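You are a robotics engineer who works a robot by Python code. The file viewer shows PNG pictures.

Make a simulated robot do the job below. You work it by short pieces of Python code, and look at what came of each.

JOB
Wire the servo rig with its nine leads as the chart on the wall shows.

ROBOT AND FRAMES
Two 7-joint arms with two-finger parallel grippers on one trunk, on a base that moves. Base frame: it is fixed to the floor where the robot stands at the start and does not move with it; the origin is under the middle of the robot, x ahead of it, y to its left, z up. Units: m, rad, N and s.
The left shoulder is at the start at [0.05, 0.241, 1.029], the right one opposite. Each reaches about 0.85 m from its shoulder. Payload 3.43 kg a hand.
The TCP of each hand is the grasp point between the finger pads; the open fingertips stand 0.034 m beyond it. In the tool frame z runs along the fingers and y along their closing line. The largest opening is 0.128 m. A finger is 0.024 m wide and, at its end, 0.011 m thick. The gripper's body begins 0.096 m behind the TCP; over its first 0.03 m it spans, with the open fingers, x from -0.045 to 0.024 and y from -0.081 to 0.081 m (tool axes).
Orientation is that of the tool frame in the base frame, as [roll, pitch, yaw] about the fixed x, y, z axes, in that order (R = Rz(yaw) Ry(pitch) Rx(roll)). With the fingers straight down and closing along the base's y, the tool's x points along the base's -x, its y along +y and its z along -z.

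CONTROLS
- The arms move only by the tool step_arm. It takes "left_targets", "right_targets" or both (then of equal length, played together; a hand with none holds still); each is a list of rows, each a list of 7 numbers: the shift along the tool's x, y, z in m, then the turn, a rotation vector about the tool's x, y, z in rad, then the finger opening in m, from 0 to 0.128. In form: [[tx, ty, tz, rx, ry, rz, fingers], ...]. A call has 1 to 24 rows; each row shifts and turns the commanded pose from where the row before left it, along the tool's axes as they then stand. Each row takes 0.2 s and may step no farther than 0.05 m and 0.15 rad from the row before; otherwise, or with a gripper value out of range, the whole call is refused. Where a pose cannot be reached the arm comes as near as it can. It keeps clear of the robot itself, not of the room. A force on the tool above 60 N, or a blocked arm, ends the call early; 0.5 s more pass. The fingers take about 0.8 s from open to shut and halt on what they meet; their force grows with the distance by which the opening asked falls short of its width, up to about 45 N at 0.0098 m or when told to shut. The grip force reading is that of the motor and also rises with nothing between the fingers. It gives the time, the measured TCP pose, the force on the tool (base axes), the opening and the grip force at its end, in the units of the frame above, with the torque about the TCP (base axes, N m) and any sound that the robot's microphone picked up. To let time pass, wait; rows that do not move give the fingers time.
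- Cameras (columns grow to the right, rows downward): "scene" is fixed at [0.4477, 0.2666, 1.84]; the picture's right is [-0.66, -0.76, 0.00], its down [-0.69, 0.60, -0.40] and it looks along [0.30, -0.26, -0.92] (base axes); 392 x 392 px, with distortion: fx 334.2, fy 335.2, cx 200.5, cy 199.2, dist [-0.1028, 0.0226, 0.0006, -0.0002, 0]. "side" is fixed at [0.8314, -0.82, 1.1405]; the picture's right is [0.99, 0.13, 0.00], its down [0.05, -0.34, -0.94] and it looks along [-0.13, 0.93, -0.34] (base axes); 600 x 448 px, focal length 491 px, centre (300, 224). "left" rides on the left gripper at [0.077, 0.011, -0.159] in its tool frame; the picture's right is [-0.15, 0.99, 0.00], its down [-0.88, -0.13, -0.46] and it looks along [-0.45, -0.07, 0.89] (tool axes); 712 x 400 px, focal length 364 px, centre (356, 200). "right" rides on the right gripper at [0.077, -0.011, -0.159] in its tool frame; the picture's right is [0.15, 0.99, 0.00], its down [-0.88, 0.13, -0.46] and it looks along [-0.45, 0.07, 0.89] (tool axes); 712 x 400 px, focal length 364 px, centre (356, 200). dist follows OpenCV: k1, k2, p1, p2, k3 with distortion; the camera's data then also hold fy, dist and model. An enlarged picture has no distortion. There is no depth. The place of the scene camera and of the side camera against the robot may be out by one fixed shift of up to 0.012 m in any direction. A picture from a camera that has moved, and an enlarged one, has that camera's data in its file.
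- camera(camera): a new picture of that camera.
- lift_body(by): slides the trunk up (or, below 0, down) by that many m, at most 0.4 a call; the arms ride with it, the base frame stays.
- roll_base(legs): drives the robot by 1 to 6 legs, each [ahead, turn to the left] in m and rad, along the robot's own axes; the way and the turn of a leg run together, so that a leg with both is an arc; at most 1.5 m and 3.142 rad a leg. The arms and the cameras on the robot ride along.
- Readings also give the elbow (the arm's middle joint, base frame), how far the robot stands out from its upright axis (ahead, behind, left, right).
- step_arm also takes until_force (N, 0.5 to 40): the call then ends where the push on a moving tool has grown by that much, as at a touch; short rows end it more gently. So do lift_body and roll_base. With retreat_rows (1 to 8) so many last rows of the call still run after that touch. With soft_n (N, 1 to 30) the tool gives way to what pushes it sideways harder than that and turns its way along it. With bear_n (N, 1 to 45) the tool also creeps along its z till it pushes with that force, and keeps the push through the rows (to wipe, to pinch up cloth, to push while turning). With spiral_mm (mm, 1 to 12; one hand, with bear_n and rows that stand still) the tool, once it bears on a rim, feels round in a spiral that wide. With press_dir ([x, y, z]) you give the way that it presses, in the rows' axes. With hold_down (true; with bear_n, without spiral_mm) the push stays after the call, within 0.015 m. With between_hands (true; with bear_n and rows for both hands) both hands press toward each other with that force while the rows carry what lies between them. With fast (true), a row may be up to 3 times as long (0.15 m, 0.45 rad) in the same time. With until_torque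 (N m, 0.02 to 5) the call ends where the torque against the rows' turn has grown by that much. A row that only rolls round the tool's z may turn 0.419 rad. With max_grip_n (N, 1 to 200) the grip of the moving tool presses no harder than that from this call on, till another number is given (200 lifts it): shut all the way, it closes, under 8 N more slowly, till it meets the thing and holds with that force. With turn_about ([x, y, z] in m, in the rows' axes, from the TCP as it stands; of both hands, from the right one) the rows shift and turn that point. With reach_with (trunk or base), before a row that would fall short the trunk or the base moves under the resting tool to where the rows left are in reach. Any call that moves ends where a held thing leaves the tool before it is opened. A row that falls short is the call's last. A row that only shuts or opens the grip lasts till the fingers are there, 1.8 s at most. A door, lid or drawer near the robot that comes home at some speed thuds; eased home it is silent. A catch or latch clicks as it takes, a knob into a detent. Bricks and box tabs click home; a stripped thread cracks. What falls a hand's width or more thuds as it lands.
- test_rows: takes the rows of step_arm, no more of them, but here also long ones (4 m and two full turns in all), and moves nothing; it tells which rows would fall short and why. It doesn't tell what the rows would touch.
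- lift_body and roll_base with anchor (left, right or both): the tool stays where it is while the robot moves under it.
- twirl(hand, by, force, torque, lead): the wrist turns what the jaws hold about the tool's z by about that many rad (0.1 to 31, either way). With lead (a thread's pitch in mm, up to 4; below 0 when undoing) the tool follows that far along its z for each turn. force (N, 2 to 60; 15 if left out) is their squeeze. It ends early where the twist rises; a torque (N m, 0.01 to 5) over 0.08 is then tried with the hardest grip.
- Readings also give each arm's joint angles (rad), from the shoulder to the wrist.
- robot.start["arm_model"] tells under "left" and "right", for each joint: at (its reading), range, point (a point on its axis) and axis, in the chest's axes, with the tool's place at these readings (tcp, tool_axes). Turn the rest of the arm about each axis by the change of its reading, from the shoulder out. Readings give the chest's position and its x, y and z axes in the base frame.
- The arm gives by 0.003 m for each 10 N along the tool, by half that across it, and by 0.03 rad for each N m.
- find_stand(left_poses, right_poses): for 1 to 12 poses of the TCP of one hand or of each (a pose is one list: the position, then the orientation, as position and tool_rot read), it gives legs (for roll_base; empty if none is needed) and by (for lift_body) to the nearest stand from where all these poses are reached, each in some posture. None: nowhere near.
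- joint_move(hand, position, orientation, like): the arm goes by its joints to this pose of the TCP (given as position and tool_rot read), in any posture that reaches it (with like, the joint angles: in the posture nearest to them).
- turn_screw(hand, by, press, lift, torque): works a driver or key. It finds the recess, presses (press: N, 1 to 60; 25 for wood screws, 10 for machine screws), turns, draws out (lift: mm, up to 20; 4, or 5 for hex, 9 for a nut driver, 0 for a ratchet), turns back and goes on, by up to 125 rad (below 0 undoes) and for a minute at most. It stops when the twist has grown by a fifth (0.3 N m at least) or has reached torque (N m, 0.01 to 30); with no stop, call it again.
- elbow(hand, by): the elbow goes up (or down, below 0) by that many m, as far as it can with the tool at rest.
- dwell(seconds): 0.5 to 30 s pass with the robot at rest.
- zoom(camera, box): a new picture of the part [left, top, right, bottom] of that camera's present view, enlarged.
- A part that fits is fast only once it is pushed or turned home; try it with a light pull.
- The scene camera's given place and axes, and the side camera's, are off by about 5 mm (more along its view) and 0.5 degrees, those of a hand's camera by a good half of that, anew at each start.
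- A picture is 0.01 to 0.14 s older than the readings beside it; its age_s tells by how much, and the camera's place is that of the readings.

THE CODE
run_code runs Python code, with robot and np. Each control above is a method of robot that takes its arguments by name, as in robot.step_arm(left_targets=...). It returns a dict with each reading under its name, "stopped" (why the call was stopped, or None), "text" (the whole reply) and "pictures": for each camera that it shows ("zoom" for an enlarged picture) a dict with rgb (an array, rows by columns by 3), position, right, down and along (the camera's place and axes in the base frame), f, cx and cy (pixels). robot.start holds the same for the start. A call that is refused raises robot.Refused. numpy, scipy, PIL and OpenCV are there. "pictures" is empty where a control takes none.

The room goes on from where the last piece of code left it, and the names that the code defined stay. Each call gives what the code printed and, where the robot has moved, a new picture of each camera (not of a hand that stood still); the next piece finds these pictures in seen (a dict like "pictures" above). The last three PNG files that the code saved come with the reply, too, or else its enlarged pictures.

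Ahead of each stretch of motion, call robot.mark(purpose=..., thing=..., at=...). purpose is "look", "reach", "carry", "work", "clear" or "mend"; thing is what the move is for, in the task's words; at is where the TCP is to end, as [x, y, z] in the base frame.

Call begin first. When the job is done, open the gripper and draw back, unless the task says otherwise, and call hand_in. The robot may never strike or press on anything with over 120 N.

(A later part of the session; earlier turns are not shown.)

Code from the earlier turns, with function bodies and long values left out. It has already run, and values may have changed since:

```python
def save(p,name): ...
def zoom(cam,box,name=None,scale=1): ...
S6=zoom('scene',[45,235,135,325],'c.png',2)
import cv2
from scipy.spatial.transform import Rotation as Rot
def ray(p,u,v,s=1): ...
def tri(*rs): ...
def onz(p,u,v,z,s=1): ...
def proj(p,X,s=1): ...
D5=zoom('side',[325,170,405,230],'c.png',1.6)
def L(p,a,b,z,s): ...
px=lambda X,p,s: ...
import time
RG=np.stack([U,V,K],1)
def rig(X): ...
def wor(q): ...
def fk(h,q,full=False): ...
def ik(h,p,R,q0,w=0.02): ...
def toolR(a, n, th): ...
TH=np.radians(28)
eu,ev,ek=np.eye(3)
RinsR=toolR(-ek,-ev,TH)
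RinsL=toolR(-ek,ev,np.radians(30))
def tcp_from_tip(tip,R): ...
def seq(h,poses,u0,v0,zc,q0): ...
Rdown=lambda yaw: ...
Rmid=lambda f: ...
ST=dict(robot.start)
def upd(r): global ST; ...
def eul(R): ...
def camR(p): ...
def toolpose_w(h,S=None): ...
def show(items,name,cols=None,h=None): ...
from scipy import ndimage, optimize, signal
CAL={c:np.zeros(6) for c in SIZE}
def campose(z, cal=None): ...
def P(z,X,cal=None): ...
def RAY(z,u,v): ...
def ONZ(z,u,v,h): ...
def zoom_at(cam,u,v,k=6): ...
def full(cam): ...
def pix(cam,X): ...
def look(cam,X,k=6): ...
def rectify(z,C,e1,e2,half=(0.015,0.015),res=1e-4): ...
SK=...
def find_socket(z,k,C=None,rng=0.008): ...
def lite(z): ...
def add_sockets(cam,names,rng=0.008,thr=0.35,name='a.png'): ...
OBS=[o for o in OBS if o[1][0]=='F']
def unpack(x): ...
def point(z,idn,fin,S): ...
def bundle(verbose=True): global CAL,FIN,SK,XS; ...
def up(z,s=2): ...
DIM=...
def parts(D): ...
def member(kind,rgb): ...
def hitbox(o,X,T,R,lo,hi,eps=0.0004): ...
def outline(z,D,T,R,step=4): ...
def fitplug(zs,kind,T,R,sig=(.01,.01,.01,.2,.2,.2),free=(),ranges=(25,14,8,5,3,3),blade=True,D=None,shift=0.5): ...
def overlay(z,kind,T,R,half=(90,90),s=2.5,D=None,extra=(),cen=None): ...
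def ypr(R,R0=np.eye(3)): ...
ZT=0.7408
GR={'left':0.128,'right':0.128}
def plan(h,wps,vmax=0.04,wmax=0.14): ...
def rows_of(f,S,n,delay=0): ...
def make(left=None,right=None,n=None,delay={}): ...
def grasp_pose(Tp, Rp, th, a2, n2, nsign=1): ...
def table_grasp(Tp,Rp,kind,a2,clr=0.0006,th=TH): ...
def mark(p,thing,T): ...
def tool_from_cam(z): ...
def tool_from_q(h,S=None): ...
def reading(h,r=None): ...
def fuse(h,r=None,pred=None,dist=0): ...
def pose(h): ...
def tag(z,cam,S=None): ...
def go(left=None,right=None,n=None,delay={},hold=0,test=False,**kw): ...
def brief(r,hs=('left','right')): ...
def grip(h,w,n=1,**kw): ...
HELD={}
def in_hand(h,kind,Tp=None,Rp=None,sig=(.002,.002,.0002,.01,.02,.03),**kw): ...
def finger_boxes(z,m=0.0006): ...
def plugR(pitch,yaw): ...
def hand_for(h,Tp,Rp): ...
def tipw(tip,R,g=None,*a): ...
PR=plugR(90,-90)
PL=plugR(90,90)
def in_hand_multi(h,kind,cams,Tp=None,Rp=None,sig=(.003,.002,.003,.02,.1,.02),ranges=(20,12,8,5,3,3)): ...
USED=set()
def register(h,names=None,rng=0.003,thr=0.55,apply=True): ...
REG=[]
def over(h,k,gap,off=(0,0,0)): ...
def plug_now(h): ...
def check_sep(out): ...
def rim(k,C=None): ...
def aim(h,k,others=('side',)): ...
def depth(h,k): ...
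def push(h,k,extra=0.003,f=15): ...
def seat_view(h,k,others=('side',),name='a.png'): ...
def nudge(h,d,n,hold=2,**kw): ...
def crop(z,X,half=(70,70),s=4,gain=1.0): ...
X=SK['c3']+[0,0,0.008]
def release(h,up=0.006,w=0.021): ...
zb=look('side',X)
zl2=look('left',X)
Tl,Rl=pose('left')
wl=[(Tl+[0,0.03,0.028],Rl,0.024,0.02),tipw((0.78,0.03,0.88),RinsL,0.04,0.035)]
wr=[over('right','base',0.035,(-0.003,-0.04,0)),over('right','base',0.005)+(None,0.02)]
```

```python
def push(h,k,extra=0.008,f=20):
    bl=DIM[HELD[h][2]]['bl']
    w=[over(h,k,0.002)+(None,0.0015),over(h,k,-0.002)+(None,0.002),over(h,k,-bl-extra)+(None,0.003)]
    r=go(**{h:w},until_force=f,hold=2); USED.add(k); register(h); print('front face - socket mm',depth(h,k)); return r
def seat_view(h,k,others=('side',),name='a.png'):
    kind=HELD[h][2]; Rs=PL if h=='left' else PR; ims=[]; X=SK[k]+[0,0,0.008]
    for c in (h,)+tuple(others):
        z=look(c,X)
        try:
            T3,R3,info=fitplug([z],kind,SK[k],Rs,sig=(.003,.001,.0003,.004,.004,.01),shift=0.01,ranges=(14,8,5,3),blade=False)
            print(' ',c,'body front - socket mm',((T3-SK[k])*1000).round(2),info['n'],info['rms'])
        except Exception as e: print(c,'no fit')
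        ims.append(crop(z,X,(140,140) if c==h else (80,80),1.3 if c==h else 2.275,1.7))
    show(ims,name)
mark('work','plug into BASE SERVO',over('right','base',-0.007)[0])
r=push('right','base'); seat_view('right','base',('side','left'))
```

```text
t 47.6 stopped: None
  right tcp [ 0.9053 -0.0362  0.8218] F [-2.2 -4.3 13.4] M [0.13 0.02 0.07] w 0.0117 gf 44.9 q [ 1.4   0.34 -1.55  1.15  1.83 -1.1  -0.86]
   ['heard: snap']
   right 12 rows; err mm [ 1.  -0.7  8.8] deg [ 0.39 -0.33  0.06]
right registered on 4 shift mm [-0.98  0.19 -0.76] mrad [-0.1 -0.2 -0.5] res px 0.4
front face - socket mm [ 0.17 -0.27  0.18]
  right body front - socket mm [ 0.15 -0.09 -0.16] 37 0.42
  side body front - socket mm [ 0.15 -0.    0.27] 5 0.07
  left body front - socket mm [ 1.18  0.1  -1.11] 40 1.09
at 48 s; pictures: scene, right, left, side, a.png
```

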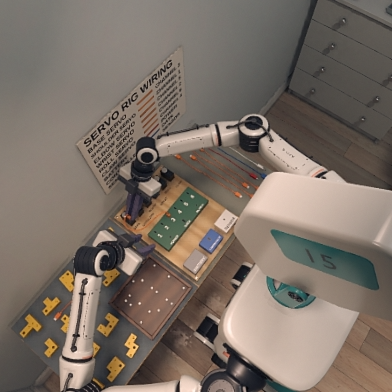

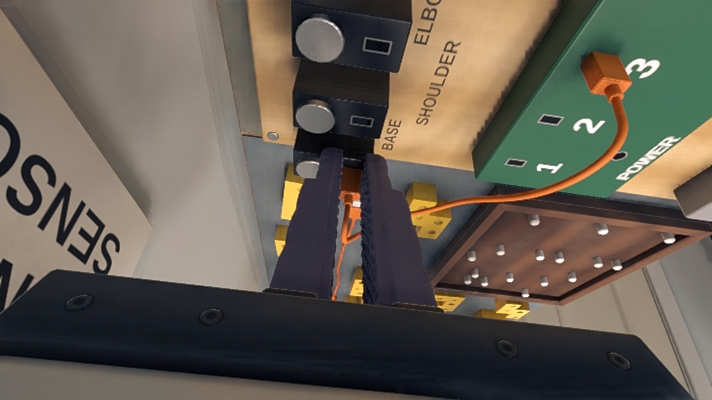

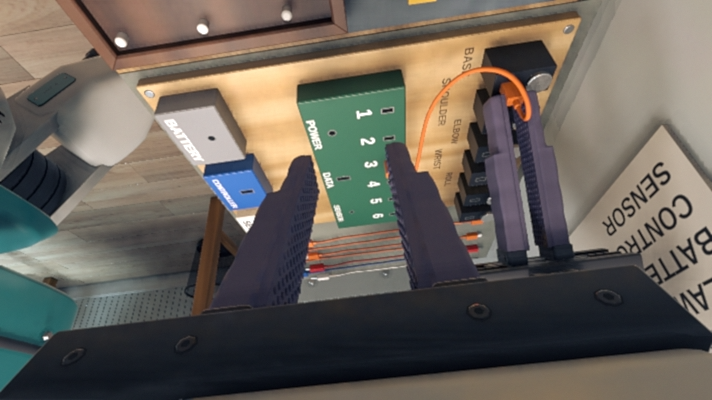

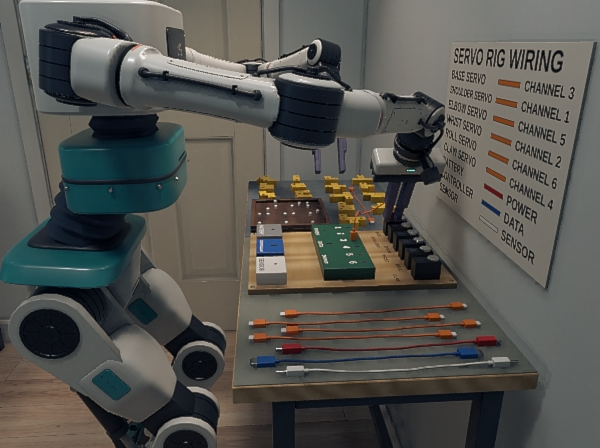

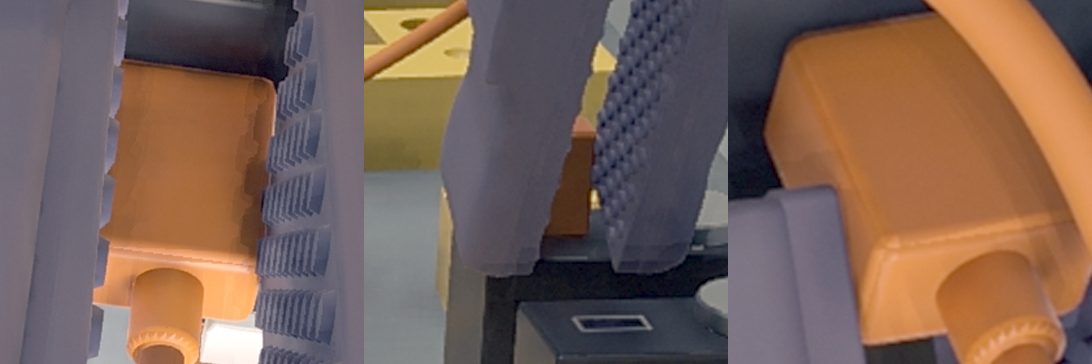

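```python
mark('clear','plug in BASE SERVO',pose('right')[0]+[0,-0.05,0.06])
r=release('right',w=0.019); register('right'); seat_view('right','base',('side','left'))
S6t=dict(S6,cam='scene',tools={})
im=rectify(S6t,np.array([0.89,0.2,ZT+0.02]),-ev,-eu,(0.2,0.09),3e-4).copy()
def m2p(u,v): return (int((0.4-v)/3e-4),int((0.98-u)/3e-4))
for u in np.arange(0.81,0.98,0.02): cv2.line(im,m2p(u,0),m2p(u,0.4),(0,255,255),1); cv2.putText(im,'%.2f'%u,m2p(u,0.4),0,0.45,(255,255,255),1)
for v in np.arange(0.02,0.4,0.04): cv2.line(im,m2p(0.8,v),m2p(0.98,v),(0,255,255),1); cv2.putText(im,'%.2f'%v,m2p(0.802,v),0,0.45,(255,255,255),1)
save(im,'b.png')
D5t=dict(D5,cam='side',tools={})
print(tri(RAY(S6t,686/2,125/2),RAY(D5t,436/1.6,574/1.6)))
T0=tri(RAY(S6t,606/2,130/2),RAY(D5t,553/1.6,582/1.6))[0]+[0,-0.0088,-0.0038]
T6,R6,info=fitplug([S6t,D5t],'o',T0,plugR(0,-90),sig=(.01,.01,.01,.02,.02,.2),shift=1,ranges=(10,8,5,3,3)); print(T0,T6,ypr(R6,plugR(0,-90)),info)
```

```text
t 48.6 stopped: None
  right tcp [ 0.9049 -0.0374  0.8199] F [-2.1 -3.   1.3] M [-0.   -0.02  0.  ] w 0.0188 gf 0.0 q [ 1.4   0.34 -1.55  1.15  1.83 -1.11 -0.86]
right registered on 4 shift mm [-1.03  1.06 -0.16] mrad [-0.2 -0.4 -0.5] res px 0.7
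  right body front - socket mm [ 0.03 -0.19 -0.14] 133 1.03
  side body front - socket mm [ 0.25 -0.01  0.33] 17 0.22
  left body front - socket mm [ 0.54  0.09 -0.79] 69 0.76
(array([0.8609, 0.0783, 0.7589]), [0.0002, 0.0002])
[0.8888 0.0895 0.7457] [0.8895 0.0899 0.7447] [ 0.  -0.1 -0.5] {'rms': 0.7, 'n': 48, 'of': 51, 'shift': [-0.1, -0.1, -0.0, 0.0]}
at 49 s; pictures: scene, right, side, a.png, b.png
```

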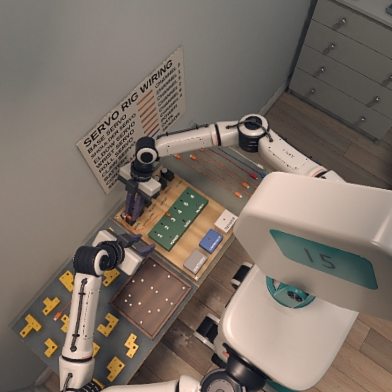

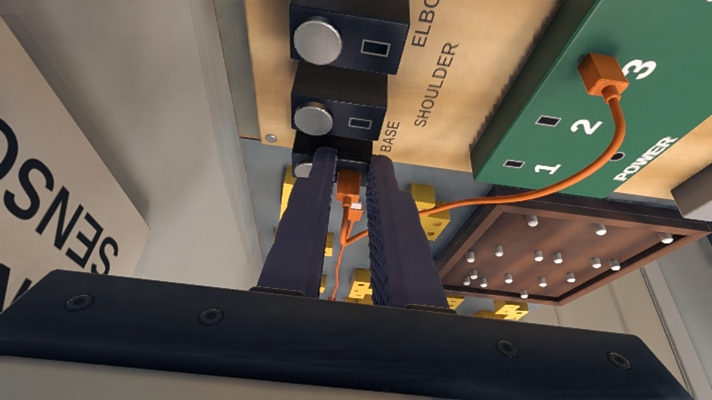

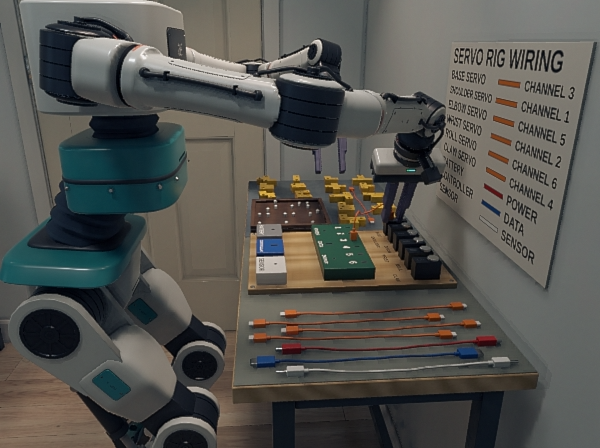

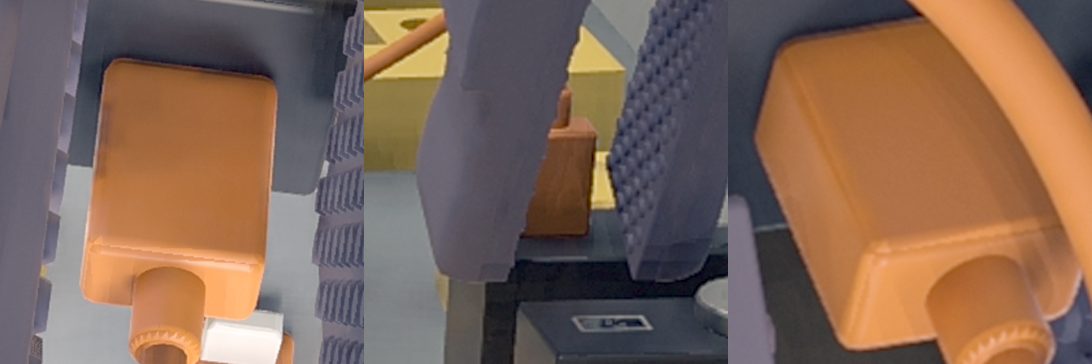

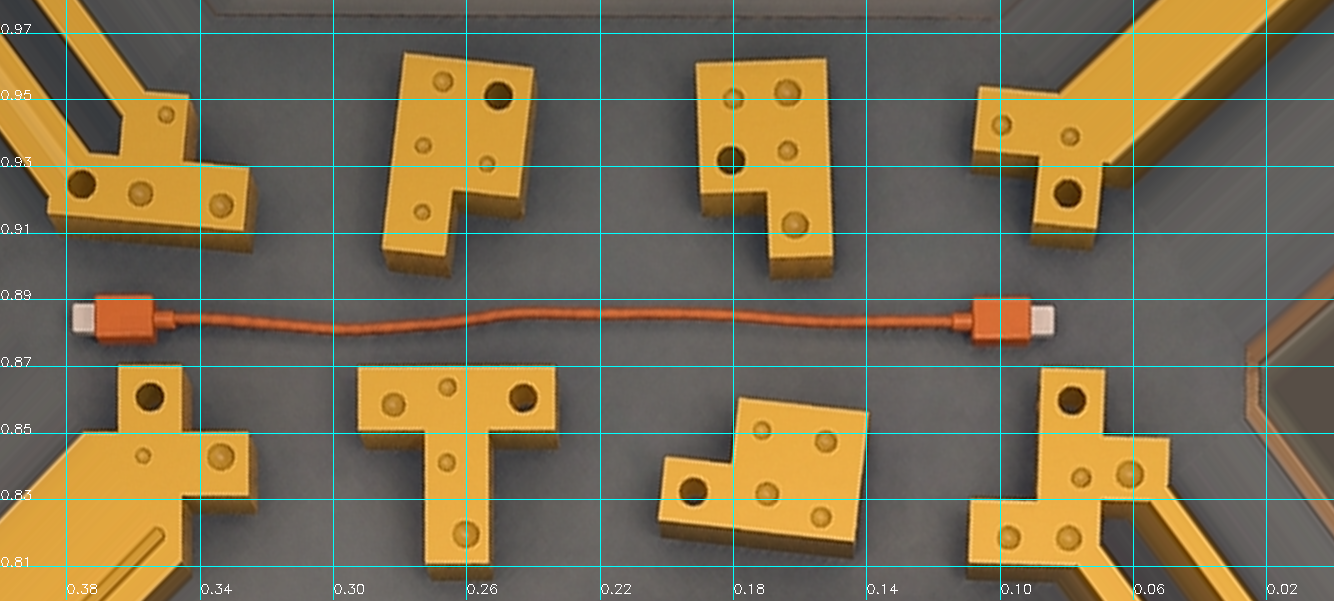

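```python
Tg,Rg=table_grasp(T6,R6,'o',-0.0015); print(Tg)
def model_path(h,out):
    Y=out[h][1]; q=np.array(ST[h+'_joint angles']); C=RG.T@np.array(ST['chest axes']).T; c=rig(ST['chest position'])
    for i,y in enumerate(Y):
        q,e1,e2=ik(h,C.T@(y[:3]-c),C.T@Rot.from_quat(y[3:7]).as_matrix(),q,0.005)
        if i%3==0 or i==len(Y)-1:
            pts=fk(h,q,True)[2]; print(i,q.round(2),round(e1,4),'elbow',(c+C@pts[3]).round(2),'wrist',(c+C@pts[5]).round(2))
Tl,Rl=pose('left')
Rm=toolR(plugR(55,-185)[:,0],plugR(55,-185)[:,2],TH)
dv=Rot.from_matrix(Rl.T@Rg).as_rotvec(); print(dv,np.linalg.norm(dv))
if np.linalg.norm(dv)>2.9 and (Rl@Rot.from_rotvec(dv/2).as_matrix())[0,0]>0: dv=dv*(1-2*np.pi/np.linalg.norm(dv))
Rq_=lambda f: Rl@Rot.from_rotvec(dv*f).as_matrix()
print(Rq_(0.5))
wl=[tipw((0.82,0.075,0.88),Rq_(0.35),0.03),tipw((0.87,0.115,0.85),Rq_(0.75),0.022),(Tg+[0,0.014,0.05],Rg,0.02),(Tg+[0,0.008,0.018],Rg,0.02,0.025)]
Tr,Rr=pose('right')
wr=[(Tr+[0,-0.018,0.022],Rr,0.022,0.012),tipw((0.885,-0.085,0.89),RinsR,0.03),tipw((0.82,-0.06,0.93),RinsR,0.04)]
out=go(left=wl,right=wr,test=True); model_path('left',out)
```

```text
[0.8898 0.127  0.7681]
[ 0.8652  0.0134 -3.0142] 3.1359535898841413
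[[-0.9608  0.0027 -0.2773]
 [ 0.2005  0.6979 -0.6876]
 [ 0.1917 -0.7162 -0.6711]]
31 rows
every row is in reach
0 [ 1.25  0.77 -1.16  1.9   1.66 -1.36 -0.51] 0.0 elbow [0.62 0.41 1.04] wrist [0.78 0.17 1.11]
3 [ 1.26  0.75 -1.16  1.77  1.76 -1.41 -0.34] 0.0 elbow [0.62 0.4  1.04] wrist [0.81 0.18 1.11]
6 [ 1.27  0.73 -1.16  1.61  1.87 -1.47 -0.16] 0.0 elbow [0.63 0.4  1.05] wrist [0.85 0.2  1.1 ]
9 [ 1.28  0.71 -1.17  1.46  1.96 -1.52  0.01] 0.0 elbow [0.63 0.4  1.04] wrist [0.87 0.23 1.09]
12 [ 1.27  0.69 -1.18  1.31  2.04 -1.57  0.17] 0.0 elbow [0.63 0.39 1.04] wrist [0.9  0.25 1.08]
15 [ 1.26  0.68 -1.19  1.15  2.13 -1.59  0.36] 0.0 elbow [0.64 0.39 1.04] wrist [0.92 0.28 1.05]
18 [ 1.23  0.67 -1.2   1.03  2.21 -1.59  0.57] 0.0 elbow [0.63 0.39 1.03] wrist [0.93 0.31 1.02]
21 [ 1.2   0.68 -1.21  0.97  2.27 -1.55  0.8 ] 0.0 elbow [0.63 0.39 1.02] wrist [0.93 0.33 1.  ]
24 [ 1.16  0.71 -1.23  0.99  2.33 -1.45  1.1 ] 0.0 elbow [0.62 0.39 1.02] wrist [0.92 0.34 0.98]
27 [ 1.1   0.76 -1.26  1.05  2.4  -1.3   1.43] 0.0 elbow [0.61 0.41 1.01] wrist [0.9  0.35 0.95]
30 [ 1.05  0.73 -1.27  1.    2.41 -1.24  1.45] 0.0 elbow [0.61 0.4  0.99] wrist [0.89 0.35 0.91]
31 [ 1.03  0.71 -1.27  0.97  2.41 -1.24  1.42] 0.0 elbow [0.61 0.39 0.99] wrist [0.89 0.34 0.9 ]
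at 49 s; pictures: scene, side
```

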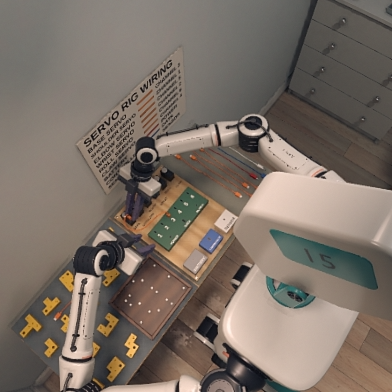

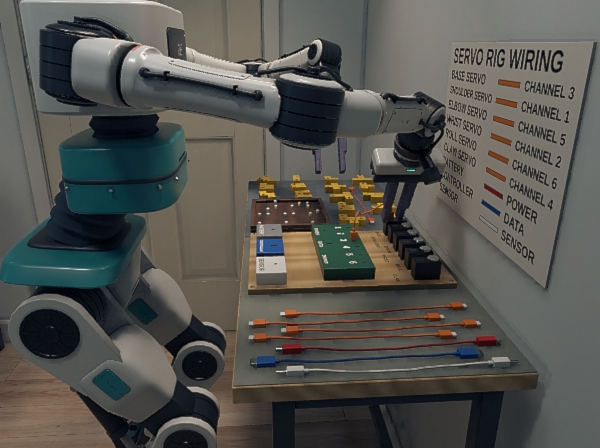

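```python
def roll_interp(Ra,Rb,sign):
    za,zb=Ra[:,2],Rb[:,2]; ax=np.cross(za,zb); ax=ax/np.linalg.norm(ax)*np.arccos(np.clip(za@zb,-1,1))
    M=(Rot.from_rotvec(ax).as_matrix()@Ra).T@Rb; a=np.arctan2(M[1,0],M[0,0])
    if np.sign(a)!=sign: a+=2*np.pi*sign
    return lambda f: Rot.from_rotvec(ax*f).as_matrix()@Ra@Rot.from_euler('z',a*f).as_matrix()
Rq_=roll_interp(Rl,Rg,-1)
wl=[tipw((0.82,0.07,0.88),Rq_(0.33),0.03),tipw((0.86,0.105,0.86),Rq_(0.66),0.022),(Tg+[0,0.014,0.055],Rq_(0.94),0.02),(Tg+[0,0.008,0.018],Rg,0.02,0.025)]
out=make(wl,wr); print(len(out['left'][0])); model_path('left',out)
mark('reach','sixth orange lead',Tg)
r=go(left=wl,right=wr)
```

```text
25
0 [ 1.25  0.77 -1.16  1.9   1.66 -1.36 -0.51] 0.0 elbow [0.62 0.41 1.04] wrist [0.78 0.17 1.11]
3 [ 1.22  0.82 -1.14  1.85  1.73 -1.32 -0.26] 0.0 elbow [0.61 0.42 1.04] wrist [0.79 0.19 1.1 ]
6 [ 1.2   0.86 -1.13  1.78  1.8  -1.29  0.  ] 0.0 elbow [0.6  0.43 1.04] wrist [0.81 0.22 1.09]
9 [ 1.18  0.89 -1.12  1.7   1.89 -1.25  0.23] 0.0 elbow [0.59 0.44 1.04] wrist [0.82 0.25 1.08]
12 [ 1.14  0.91 -1.12  1.59  2.   -1.23  0.46] 0.0 elbow [0.58 0.44 1.03] wrist [0.84 0.28 1.06]
15 [ 1.13  0.9  -1.13  1.48  2.09 -1.23  0.72] 0.0 elbow [0.58 0.44 1.03] wrist [0.85 0.31 1.04]
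18 [ 1.13  0.86 -1.17  1.35  2.16 -1.24  0.98] 0.0 elbow [0.59 0.43 1.02] wrist [0.87 0.32 1.02]
21 [ 1.1   0.8  -1.2   1.18  2.26 -1.26  1.22] 0.0 elbow [0.6  0.42 1.01] wrist [0.89 0.34 0.98]
24 [ 1.03  0.73 -1.22  1.02  2.36 -1.25  1.41] 0.0 elbow [0.6  0.4  0.99] wrist [0.89 0.34 0.91]
25 [ 1.01  0.7  -1.23  0.97  2.37 -1.25  1.43] 0.0 elbow [0.61 0.39 0.98] wrist [0.89 0.34 0.9 ]
t 55.0 stopped: None
  left tcp [0.8887 0.1353 0.7853] F [-0.3  0.2  0.9] M [0.   0.01 0.  ] w 0.0205 gf 0.1 q [ 0.99  0.69 -1.19  0.96  2.35 -1.26  1.44]
  right tcp [ 0.821  -0.0755  0.9593] F [ 0.5 -0.5 -0.1] M [-0.01  0.01  0.01] w 0.0396 gf 0.1 q [ 1.67  0.62 -1.52  1.68  1.89 -1.24 -0.52]
   left 25 rows; err mm [-1.4  0.3 -1. ] deg [-0.39  0.3   0.04]
   right 25 rows; err mm [ 1.3  0.6 -1. ] deg [-0.24 -0.42 -0.3 ]
at 55 s; pictures: scene, right, left, side
```

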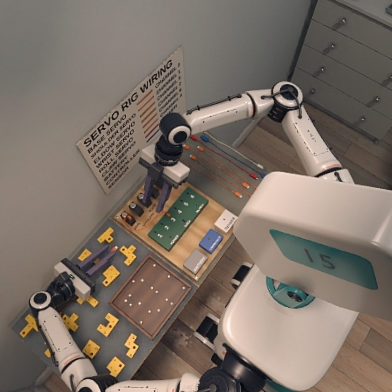

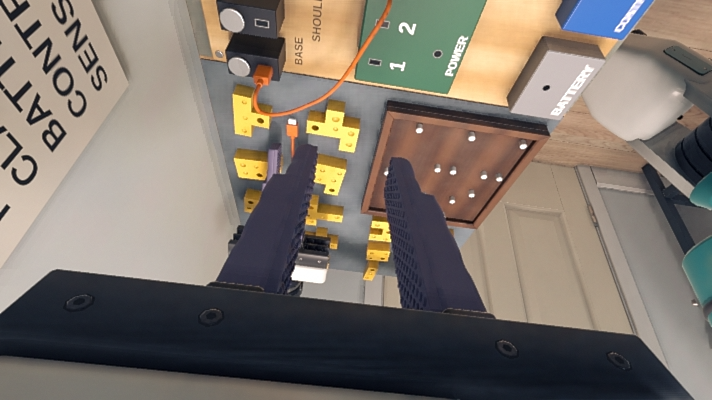

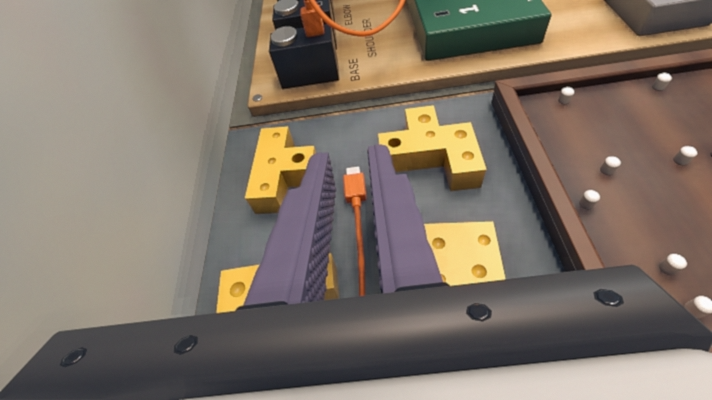

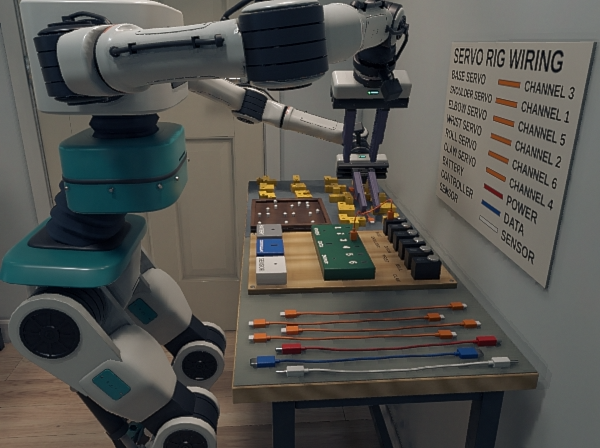

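```python
register('right',apply=False); register('left',apply=False)
OBS+=REG; REG=[]
t0=time.time(); bundle(False); print(time.time()-t0)
print({k:(v*1000).round(1) for k,v in CAL.items()},FIN); print({k:(v*1000).round(1).tolist() for k,v in SK.items()})
register('right'); register('left'); REG=[]
def on_table(h,kind,Tp,Rp,cams=()):
    Rp=Rot.from_euler('z',np.arctan2(Rp[1,0],Rp[0,0])).as_matrix()
    zs=[look(c,Tp-Rp[:,0]*0.005) for c in (h,)+tuple(cams)]
    T,R,info=fitplug(zs,kind,Tp,Rp,sig=(.004,.004,.0003,.005,.005,.1),shift=2 if cams else 0.01)
    print('on table',T,'moved',((T-Tp)*1000).round(2),ypr(R,Rp),info)
    return T,R,[overlay(z,kind,T,R,half=(180,180) if z['cam']==h else (120,120),s=1 if z['cam']==h else 1.5) for z in zs]
T6,R6,ims=on_table('left','o',T6,R6,('side','scene')); show(ims,'a.png')
```

```text
right registered on 4 shift mm [-0.23  0.45 -0.18] mrad [0.3 0.1 0. ] res px 0.4
left registered on 1 shift mm [ 0.65 -0.55  0.74] mrad [-0.4  0.2  0.5] res px 0.5
34.902968645095825
{'scene': array([ 9. , -0.5,  9.8,  0.4,  4. ,  2.1]), 'side': array([-7.4,  4.7, -4. , -4.6,  2.8, -5.2]), 'left': array([ 1.8,  0.3, -0.6,  0.9,  4.7,  1.3]), 'right': array([ 1.6, -0.7,  0.5,  2.8,  3.4, -2.7])} [0.0118 0.0008 0.033 ]
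{'base': [904.4, -11.2, 786.5], 'shoulder': [904.3, -53.3, 786.5], 'elbow': [904.2, -95.5, 786.5], 'wrist': [904.0, -137.5, 786.5], 'roll': [903.9, -179.6, 786.5], 'claw': [903.7, -221.7, 786.5], 'c1': [809.5, -28.4, 776.5], 'c2': [809.4, -63.6, 776.5], 'c3': [809.3, -98.6, 776.5], 'c4': [809.2, -133.7, 776.5], 'c5': [809.1, -168.7, 776.5], 'c6': [809.0, -203.8, 776.5], 'power': [758.2, -45.8, 776.5], 'data': [758.0, -116.0, 776.5], 'gsens': [757.8, -186.1, 776.5], 'batt': [653.1, -30.5, 776.5], 'ctrl': [652.8, -115.7, 776.5], 'sens': [652.5, -200.9, 776.5]}
right registered on 4 shift mm [-0.16 -0.03  0.12] mrad [0.  0.  0.2] res px 0.2
left registered on 1 shift mm [ 0.63 -0.21  0.11] mrad [-0.1  0.   0.4] res px 0.3
on table [0.8892 0.0915 0.7447] moved [-0.34  1.67 -0.01] [-0.1 -0.1  0.1] {'rms': 0.54, 'n': 200, 'of': 201, 'shift': [0.6, 0.1, 1.7, 2.2, 0.6, -1.6]}
at 55 s; pictures: a.png
```

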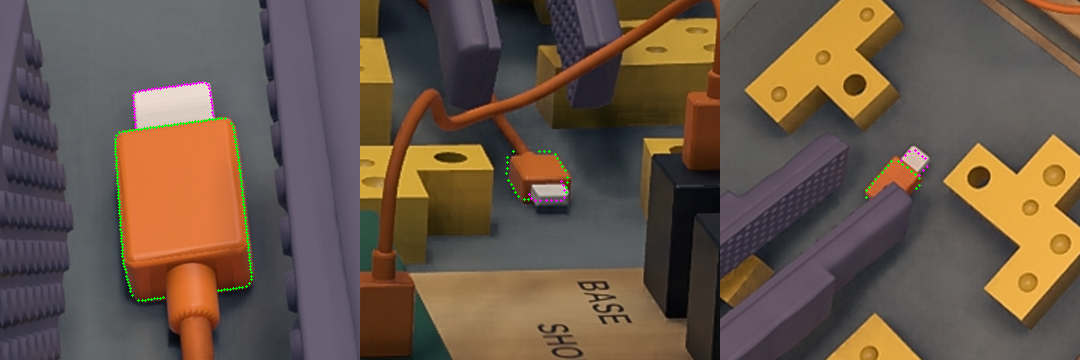

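```python
def pick(h,kind,Tp,Rp,a2,w=0.02):
    Tg,Rg=table_grasp(Tp,Rp,kind,a2)
    r=go(**{h:[(Tg,Rg,w,0.006)]},until_force=6)
    if r['stopped']: return r
    r=grip(h,0.0,max_grip_n=35)
    Rflat=Rot.from_euler('z',np.arctan2(Rp[1,0],Rp[0,0])).as_matrix()
    z,T2,R2=in_hand(h,kind,Tp,Rflat,sig=(.002,.002,.0002,.01,.005,.02))
    show([overlay(z,kind,T2,R2,half=(190,190),s=1)],'a.png'); return r
r=pick('left','o',T6,R6,-0.0012,0.019)
```

```text
t 56.5 stopped: None
  left tcp [0.8896 0.1282 0.7682] F [-1.  -0.2 -0.4] M [-0.02  0.01  0.02] w 0.0194 gf 0.1 q [ 1.    0.66 -1.24  0.92  2.38 -1.24  1.4 ]
   left 4 rows; err mm [ 0.5 -0.3  0.3] deg [-0.03 -0.11 -0.19]
t 57.5 stopped: None
  left tcp [0.8898 0.1281 0.7683] F [-0.6  0.4  0.1] M [ 0.01  0.01 -0.02] w 0.0116 gf 34.5 q [ 1.    0.66 -1.24  0.92  2.38 -1.24  1.4 ]
left in hand [-3.27  0.05 44.02] moved [0.76 0.27 0.04] [-0.1 -0.1  0.1] {'rms': 0.35, 'n': 68, 'of': 68, 'shift': [-0.0, -0.0]}
at 58 s; pictures: scene, left, side, a.png
```

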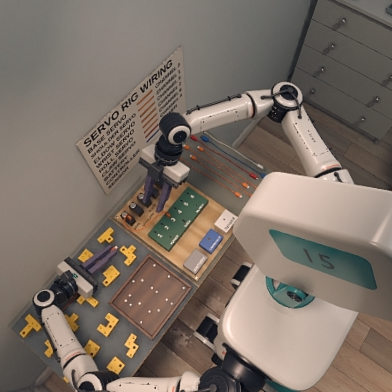

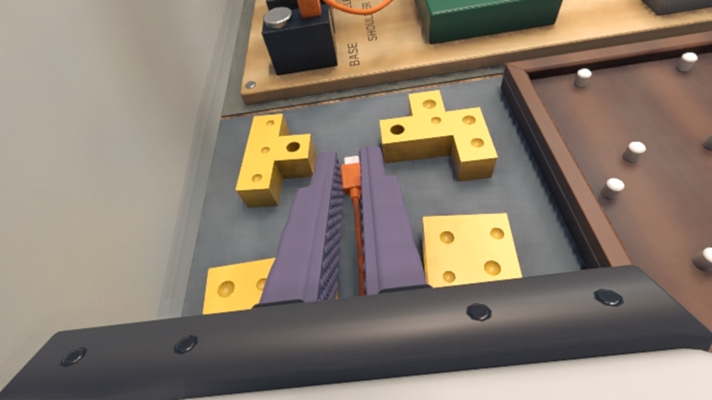

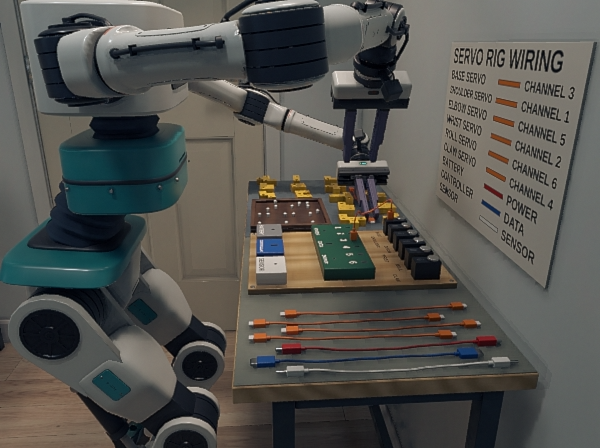

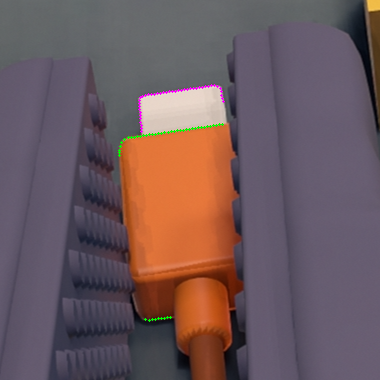

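```python
Tp,Rp=plug_now('left')
wl=[hand_for('left',Tp+[0,0.015,0.05],plugR(3,-90)),hand_for('left',[0.886,0.20,0.89],plugR(22,-105)),hand_for('left',[0.882,0.265,0.99],plugR(45,-145)),hand_for('left',[0.855,0.22,1.04],plugR(72,-205)),hand_for('left',[0.81,0.17,1.055],PL)]
wr=[tipw((0.81,0.02,0.915),RinsR,0.04)]
out=go(left=wl,right=wr,test=True); model_path('left',out)
```

```text
30 rows
every row is in reach
0 [ 1.    0.66 -1.24  0.92  2.38 -1.24  1.4 ] 0.0 elbow [0.61 0.38 0.97] wrist [0.89 0.34 0.88]
3 [ 1.19  0.8  -1.28  1.1   2.29 -1.33  1.61] 0.0 elbow [0.61 0.42 1.03] wrist [0.9  0.36 0.99]
6 [ 1.51  0.72 -1.37  0.89  2.1  -1.73  1.51] 0.0 elbow [0.64 0.4  1.1 ] wrist [0.94 0.37 1.12]
9 [ 1.71  0.57 -1.46  0.7   1.92 -1.99  1.18] 0.0 elbow [0.66 0.36 1.15] wrist [0.95 0.34 1.21]
12 [ 1.9   0.53 -1.72  0.75  1.97 -1.98  0.86] 0.0 elbow [0.65 0.35 1.19] wrist [0.94 0.31 1.26]
15 [ 1.97  0.64 -1.68  1.06  1.9  -1.9   0.69] 0.0 elbow [0.63 0.38 1.21] wrist [0.9  0.28 1.29]
18 [ 2.02  0.76 -1.62  1.38  1.84 -1.81  0.5 ] 0.0 elbow [0.61 0.41 1.21] wrist [0.84 0.25 1.31]
21 [ 2.03  0.84 -1.56  1.56  1.83 -1.74  0.27] 0.0 elbow [0.59 0.42 1.21] wrist [0.8  0.24 1.32]
24 [ 2.    0.91 -1.5   1.64  1.87 -1.68 -0.03] 0.0 elbow [0.58 0.44 1.2 ] wrist [0.78 0.25 1.32]
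27 [ 1.93  0.96 -1.42  1.63  1.99 -1.65 -0.44] 0.0 elbow [0.57 0.45 1.18] wrist [0.79 0.28 1.31]
30 [ 1.86  0.94 -1.36  1.52  2.12 -1.7  -0.83] 0.0 elbow [0.58 0.45 1.17] wrist [0.81 0.3  1.3 ]
at 58 s; pictures: scene, side
```

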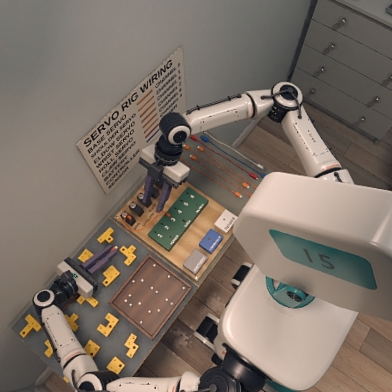

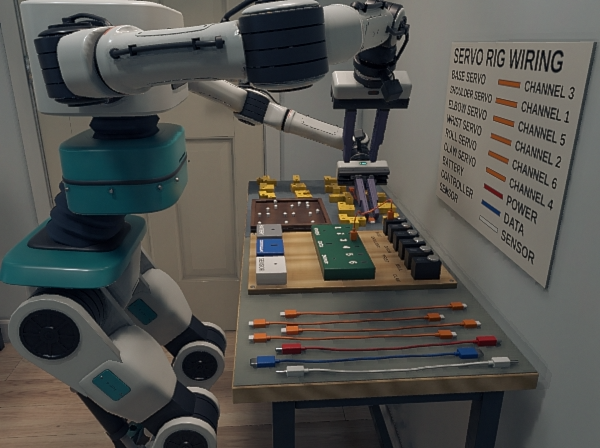

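```python
wl=[hand_for('left',Tp+[0,0.012,0.045],plugR(4,-90)),hand_for('left',[0.885,0.19,0.875],plugR(30,-90)),hand_for('left',[0.877,0.25,0.965],plugR(54,-110)),hand_for('left',[0.85,0.225,1.025],plugR(76,-180)),hand_for('left',[0.81,0.17,1.055],PL)]
out=go(left=wl,right=wr,test=True); model_path('left',out)
```

```text
33 rows
every row is in reach
0 [ 1.    0.66 -1.24  0.92  2.38 -1.24  1.4 ] 0.0 elbow [0.61 0.38 0.97] wrist [0.89 0.34 0.88]
3 [ 1.21  0.84 -1.31  1.21  2.23 -1.24  1.72] 0.0 elbow [0.6  0.42 1.03] wrist [0.89 0.34 1.  ]
6 [ 1.53  0.87 -1.41  1.29  1.96 -1.5   1.96] 0.0 elbow [0.61 0.43 1.1 ] wrist [0.89 0.33 1.14]
9 [ 1.75  0.75 -1.47  1.21  1.81 -1.8   1.8 ] 0.0 elbow [0.63 0.4  1.15] wrist [0.89 0.29 1.23]
12 [ 1.83  0.76 -1.48  1.33  1.73 -1.84  1.61] 0.0 elbow [0.62 0.41 1.17] wrist [0.87 0.26 1.26]
15 [ 1.87  0.8  -1.46  1.51  1.67 -1.84  1.35] 0.0 elbow [0.61 0.41 1.18] wrist [0.83 0.24 1.28]
18 [ 1.89  0.84 -1.42  1.65  1.65 -1.81  1.04] 0.0 elbow [0.6  0.43 1.18] wrist [0.79 0.22 1.29]
21 [ 1.9   0.88 -1.39  1.73  1.66 -1.78  0.74] 0.0 elbow [0.59 0.43 1.18] wrist [0.77 0.23 1.3 ]
24 [ 1.88  0.93 -1.33  1.76  1.71 -1.74  0.41] 0.0 elbow [0.58 0.44 1.17] wrist [0.76 0.24 1.3 ]
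27 [ 1.84  0.97 -1.27  1.75  1.8  -1.7   0.03] 0.0 elbow [0.57 0.45 1.17] wrist [0.76 0.26 1.31]
30 [ 1.78  0.97 -1.21  1.66  1.93 -1.71 -0.4 ] 0.0 elbow [0.58 0.45 1.15] wrist [0.78 0.29 1.31]
33 [ 1.73  0.92 -1.16  1.52  2.04 -1.78 -0.79] 0.0 elbow [0.59 0.44 1.15] wrist [0.81 0.3  1.3 ]
at 58 s; pictures: scene, side
```

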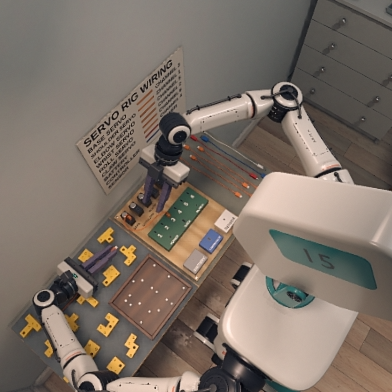

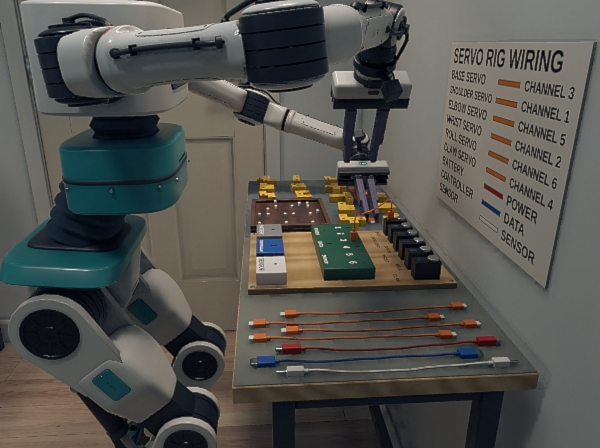

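```python
mark('carry','sixth orange lead',wl[-1][0])
r=go(left=wl,right=wr,delay={'right':15})
def find_hanging(hh,kind,cams=('left','right','side','scene')):
    Tp,Rp=plug_now(hh); X=Tp+np.array([0,0.036 if hh=='right' else -0.036,-0.187])
    zs=[look(c,X,3) for c in cams]
    show([crop(z,X,(150,150),1.2) for z in zs],'b.png'); return X,zs
X,zs=find_hanging('left','o'); print(X)
```

```text
t 65.0 stopped: None
  left tcp [0.8095 0.1913 1.0925] F [ 0.7 -0.4  0.8] M [0.01 0.02 0.02] w 0.0116 gf 34.9 q [ 1.74  0.92 -1.18  1.52  2.05 -1.77 -0.79]
  right tcp [0.8101 0.0037 0.9455] F [ 0.1 -0.1 -0.1] M [-0.02 -0.01 -0.02] w 0.0396 gf 0.1 q [ 1.66  0.4  -1.54  1.6   1.84 -1.18 -0.4 ]
   left 33 rows; err mm [-0.3 -2.5  0.2] deg [0.11 0.07 0.05]
   right 33 rows; err mm [ 0.3 -0.6  0.9] deg [-0.04  0.32  0.27]
[0.8097 0.1317 0.8682]
at 66 s; pictures: scene, right, left, side, b.png
```

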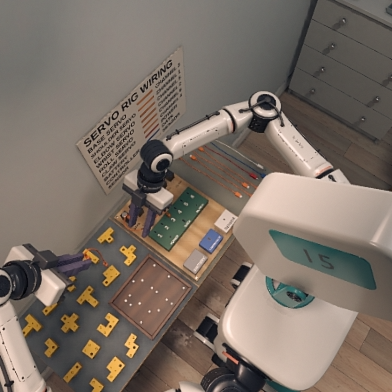

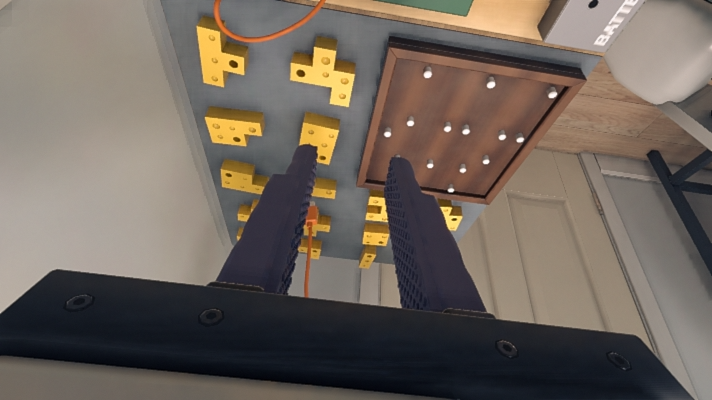

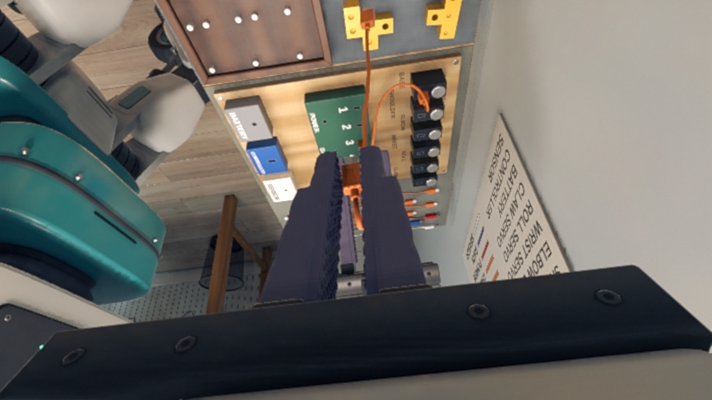

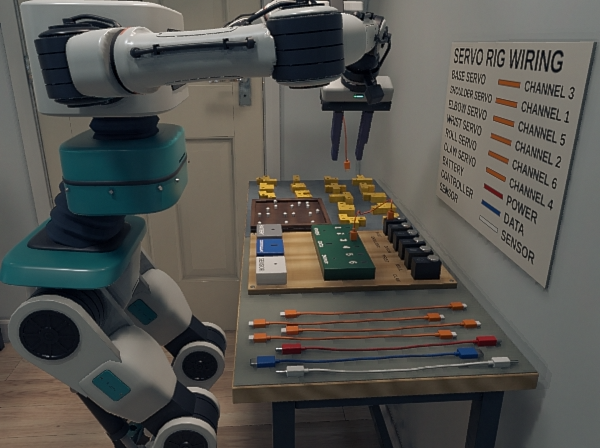

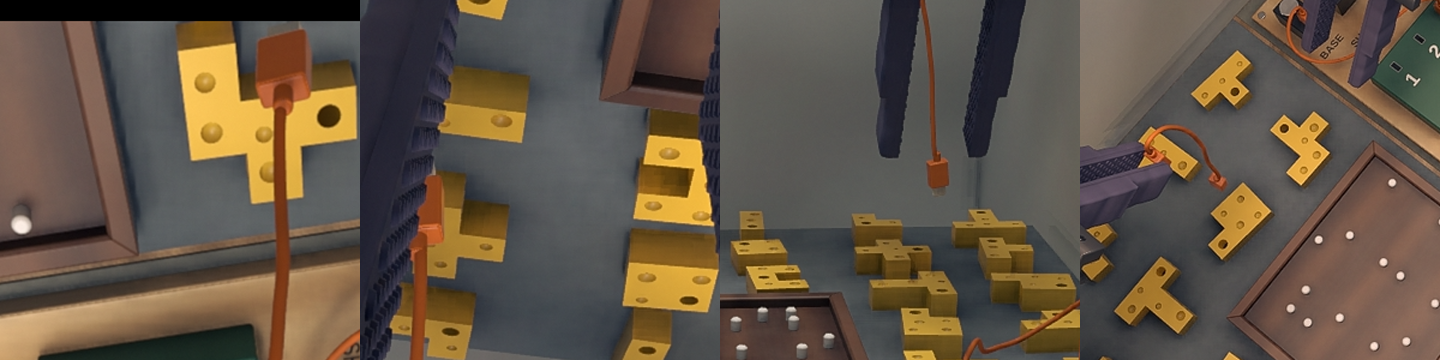

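```python
def member(kind,rgb):
    r,g,b=[rgb[...,i].astype(float) for i in range(3)]; s=r+g+b+12; sg=lambda v:1/(1+np.exp(-v))
    if kind=='o': return sg(((r-b)/s-0.28)/0.03)*sg(((r-g)/s-0.185)/0.02)
    if kind=='red': return sg(((r-g)/s-0.35)/0.04)
    if kind=='blue': return sg(((b-r)/s-0.25)/0.04)
def hanging(kind,X,R0,cams=('left','right','side','scene'),T0=None,quiet=False):
    zs=[look(c,X) for c in cams]
    Tq,Rq,info=fitplug(zs,kind,X+R0[:,0]*DIM[kind]['L']/2 if T0 is None else T0,R0,sig=(.01,.01,.01,.4,.3,.3),shift=3,ranges=(25,18,12,8,5,3,3))
    print('hanging',Tq,'twist/tilt',ypr(Rq,PL if Rq[1,2]>0 else PR),info)
    show([overlay(z,kind,Tq,Rq,half=(110,110),s=1.5) for z in zs],'a.png'); return Tq,Rq
fl,fr,fs=full('left'),full('right'),full('side')
X,e=tri(RAY(fl,367,18),RAY(fr,312,217),RAY(fs,347,165.5)); print(X,e)
Tq,Rq=hanging('o',X,PR)
time.sleep(1.0)
Tq,Rq=hanging('o',X,Rq,T0=Tq)
z0,T2,R2=in_hand('left','o',sig=(.002,.002,.0002,.01,.005,.02))
```

```text
[0.8347 0.1528 0.8663] [0.0001, 0.0012, 0.0012]
hanging [0.8346 0.1596 0.8581] twist/tilt [1.5 7.1 0.6] {'rms': 0.37, 'n': 34, 'of': 205, 'shift': [1.1, -0.1, 0.3, 0.1, -2.2, 0.2, 0.0, 0.0]}
hanging [0.8209 0.1657 0.8609] twist/tilt [ -3.6  -3.5 -21.5] {'rms': 0.96, 'n': 52, 'of': 231, 'shift': [-0.4, 0.1, 0.0, 0.1, 0.8, 0.4, -0.4, 0.6]}
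left in hand [-3.26  0.02 43.99] moved [-0.02  0.03  0.03] [-0.2 -0.1  0.6] {'rms': 1.0, 'n': 69, 'of': 70, 'shift': [-0.0, -0.0]}
at 68 s; pictures: a.png
```

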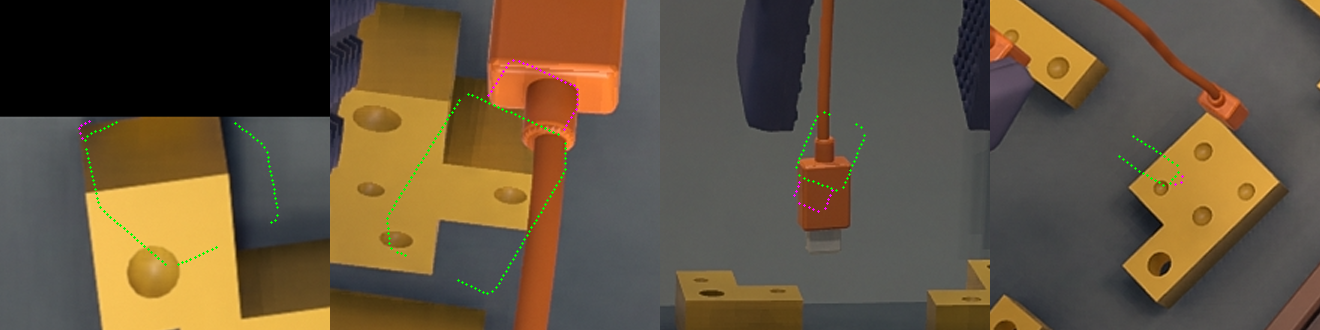

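```python
def coarse(kind,X,cams=('left','right','side','scene'),rad=0.04,k=2.5):
    g=np.arange(-rad,rad+1e-6,0.0015); G=X+np.stack(np.meshgrid(g,g,g,indexing='ij'),-1).reshape(-1,3); S=np.zeros(len(G))
    for c in cams:
        z=look(c,X,k); o,Rc=campose(z); ppm=z['f']/((X-o)@Rc[:,2])
        m=cv2.GaussianBlur(member(kind,z['rgb']).astype(np.float32),(0,0),0.003*ppm)
        uv=P(z,G); S+=ndimage.map_coordinates(m,[uv[:,1]-.5,uv[:,0]-.5],order=1,cval=0.3)
    return G[S.argmax()],S.max()
r=upd(robot.dwell(seconds=3))
for i in range(3):
    X,s=coarse('o',np.array([0.82,0.135,0.865])); print(X,s,robot.dwell(seconds=0.5)['t'] if i<2 else '')
Tq,Rq=hanging('o',X,PR)
```

```text
[0.816 0.137 0.864] 3.535771667957306 71.6
[0.816 0.137 0.864] 3.539307117462158 72.1
[0.8175 0.137  0.864 ] 3.533822000026703 
hanging [0.8169 0.1371 0.8558] twist/tilt [-4.2  2.   1.4] {'rms': 0.65, 'n': 258, 'of': 260, 'shift': [-2.4, -0.5, -1.8, -0.9, 0.0, 0.1, -0.5, 0.5]}
at 72 s; pictures: scene, side, a.png
```

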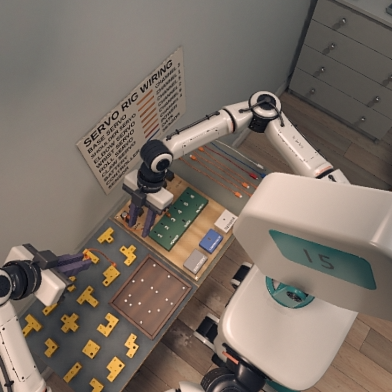

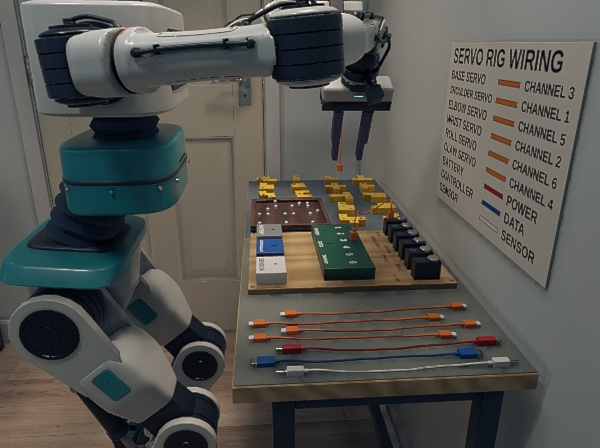

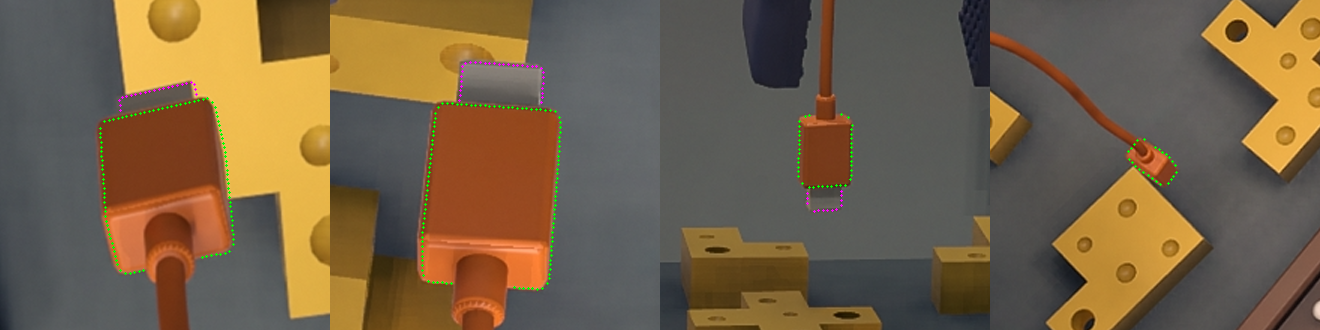

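```python
def take_hanging(h,kind,Tq,Rq,th,a2,n2,thing,cams):
    Tg,Rg=grasp_pose(Tq,Rq,th,a2,n2); sg=1 if h=='left' else -1; W=DIM[kind]['W']
    mark('reach',thing,Tg)
    r=go(**{h:[(Tg+[0,0.04*sg,0.01],Rg,W+0.018,0.03),(Tg,Rg,W+0.011,0.02)]})
    zs=[look(c,Tq-Rq[:,0]*0.006) for c in cams]
    Tq2,Rq2,info=fitplug(zs,kind,Tq,Rq,sig=(.01,.01,.01,.1,.1,.1),shift=3); d=Rq.T@(Tq2-Tq)*1000; print('before closing, plug off by',d.round(1),ypr(Rq2,Rq),info)
    if abs(d[0])>1.5 or abs(d[2])>2.5 or abs(d[1])>3.5 or info['n']<0.7*info['of']:
        show([overlay(z,kind,Tq2,Rq2,half=(180,180),s=1) for z in zs],'a.png'); print('NOT CLOSED'); return Tq2,Rq2
    r=grip(h,0.0,max_grip_n=35)
    show(in_hand_multi(h,kind,cams,Tq2,Rq2),'a.png'); return Tq2,Rq2
Tq,Rq=take_hanging('right','o',Tq,Rq,TH,-0.0012,0.0135,'free plug of the sixth orange lead',['right','left','side'])
```

```text
t 73.7 stopped: None
  right tcp [0.817  0.1171 0.8923] F [-0.2  0.2 -0.7] M [ 0.01 -0.02 -0.01] w 0.0232 gf 0.1 q [ 1.56  0.07 -1.59  1.31  1.77 -1.06 -0.45]
   right 6 rows; err mm [-0.7  0.1  0.5] deg [-0.28  0.25 -0.07]
before closing, plug off by [-0.5 -1.7  0.9] [ 0.8 -0.8 -0.7] {'rms': 0.62, 'n': 294, 'of': 294, 'shift': [-3.0, -1.0, -5.6, -1.6, -1.2, 1.1]}
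t 75.3 stopped: None
  right tcp [0.8166 0.1165 0.8922] F [-0.1  0.3 -1.8] M [ 0.    0.   -0.04] w 0.0119 gf 32.4 q [ 1.56  0.08 -1.59  1.32  1.76 -1.05 -0.45]
right in hand [ 1.85  0.18 40.5 ] theta 28.8 moved [ 0.04 -0.18  1.05] [-0.  -0.  -0.3] {'rms': 0.57, 'n': 145, 'of': 145, 'shift': [-0.2, -0.2, -0.6, -0.5, -0.0, 0.6]} {'rms': 0.67, 'n': 79, 'of': 79, 'shift': [-0.0, -0.0]}
at 75 s; pictures: scene, right, side, a.png
```

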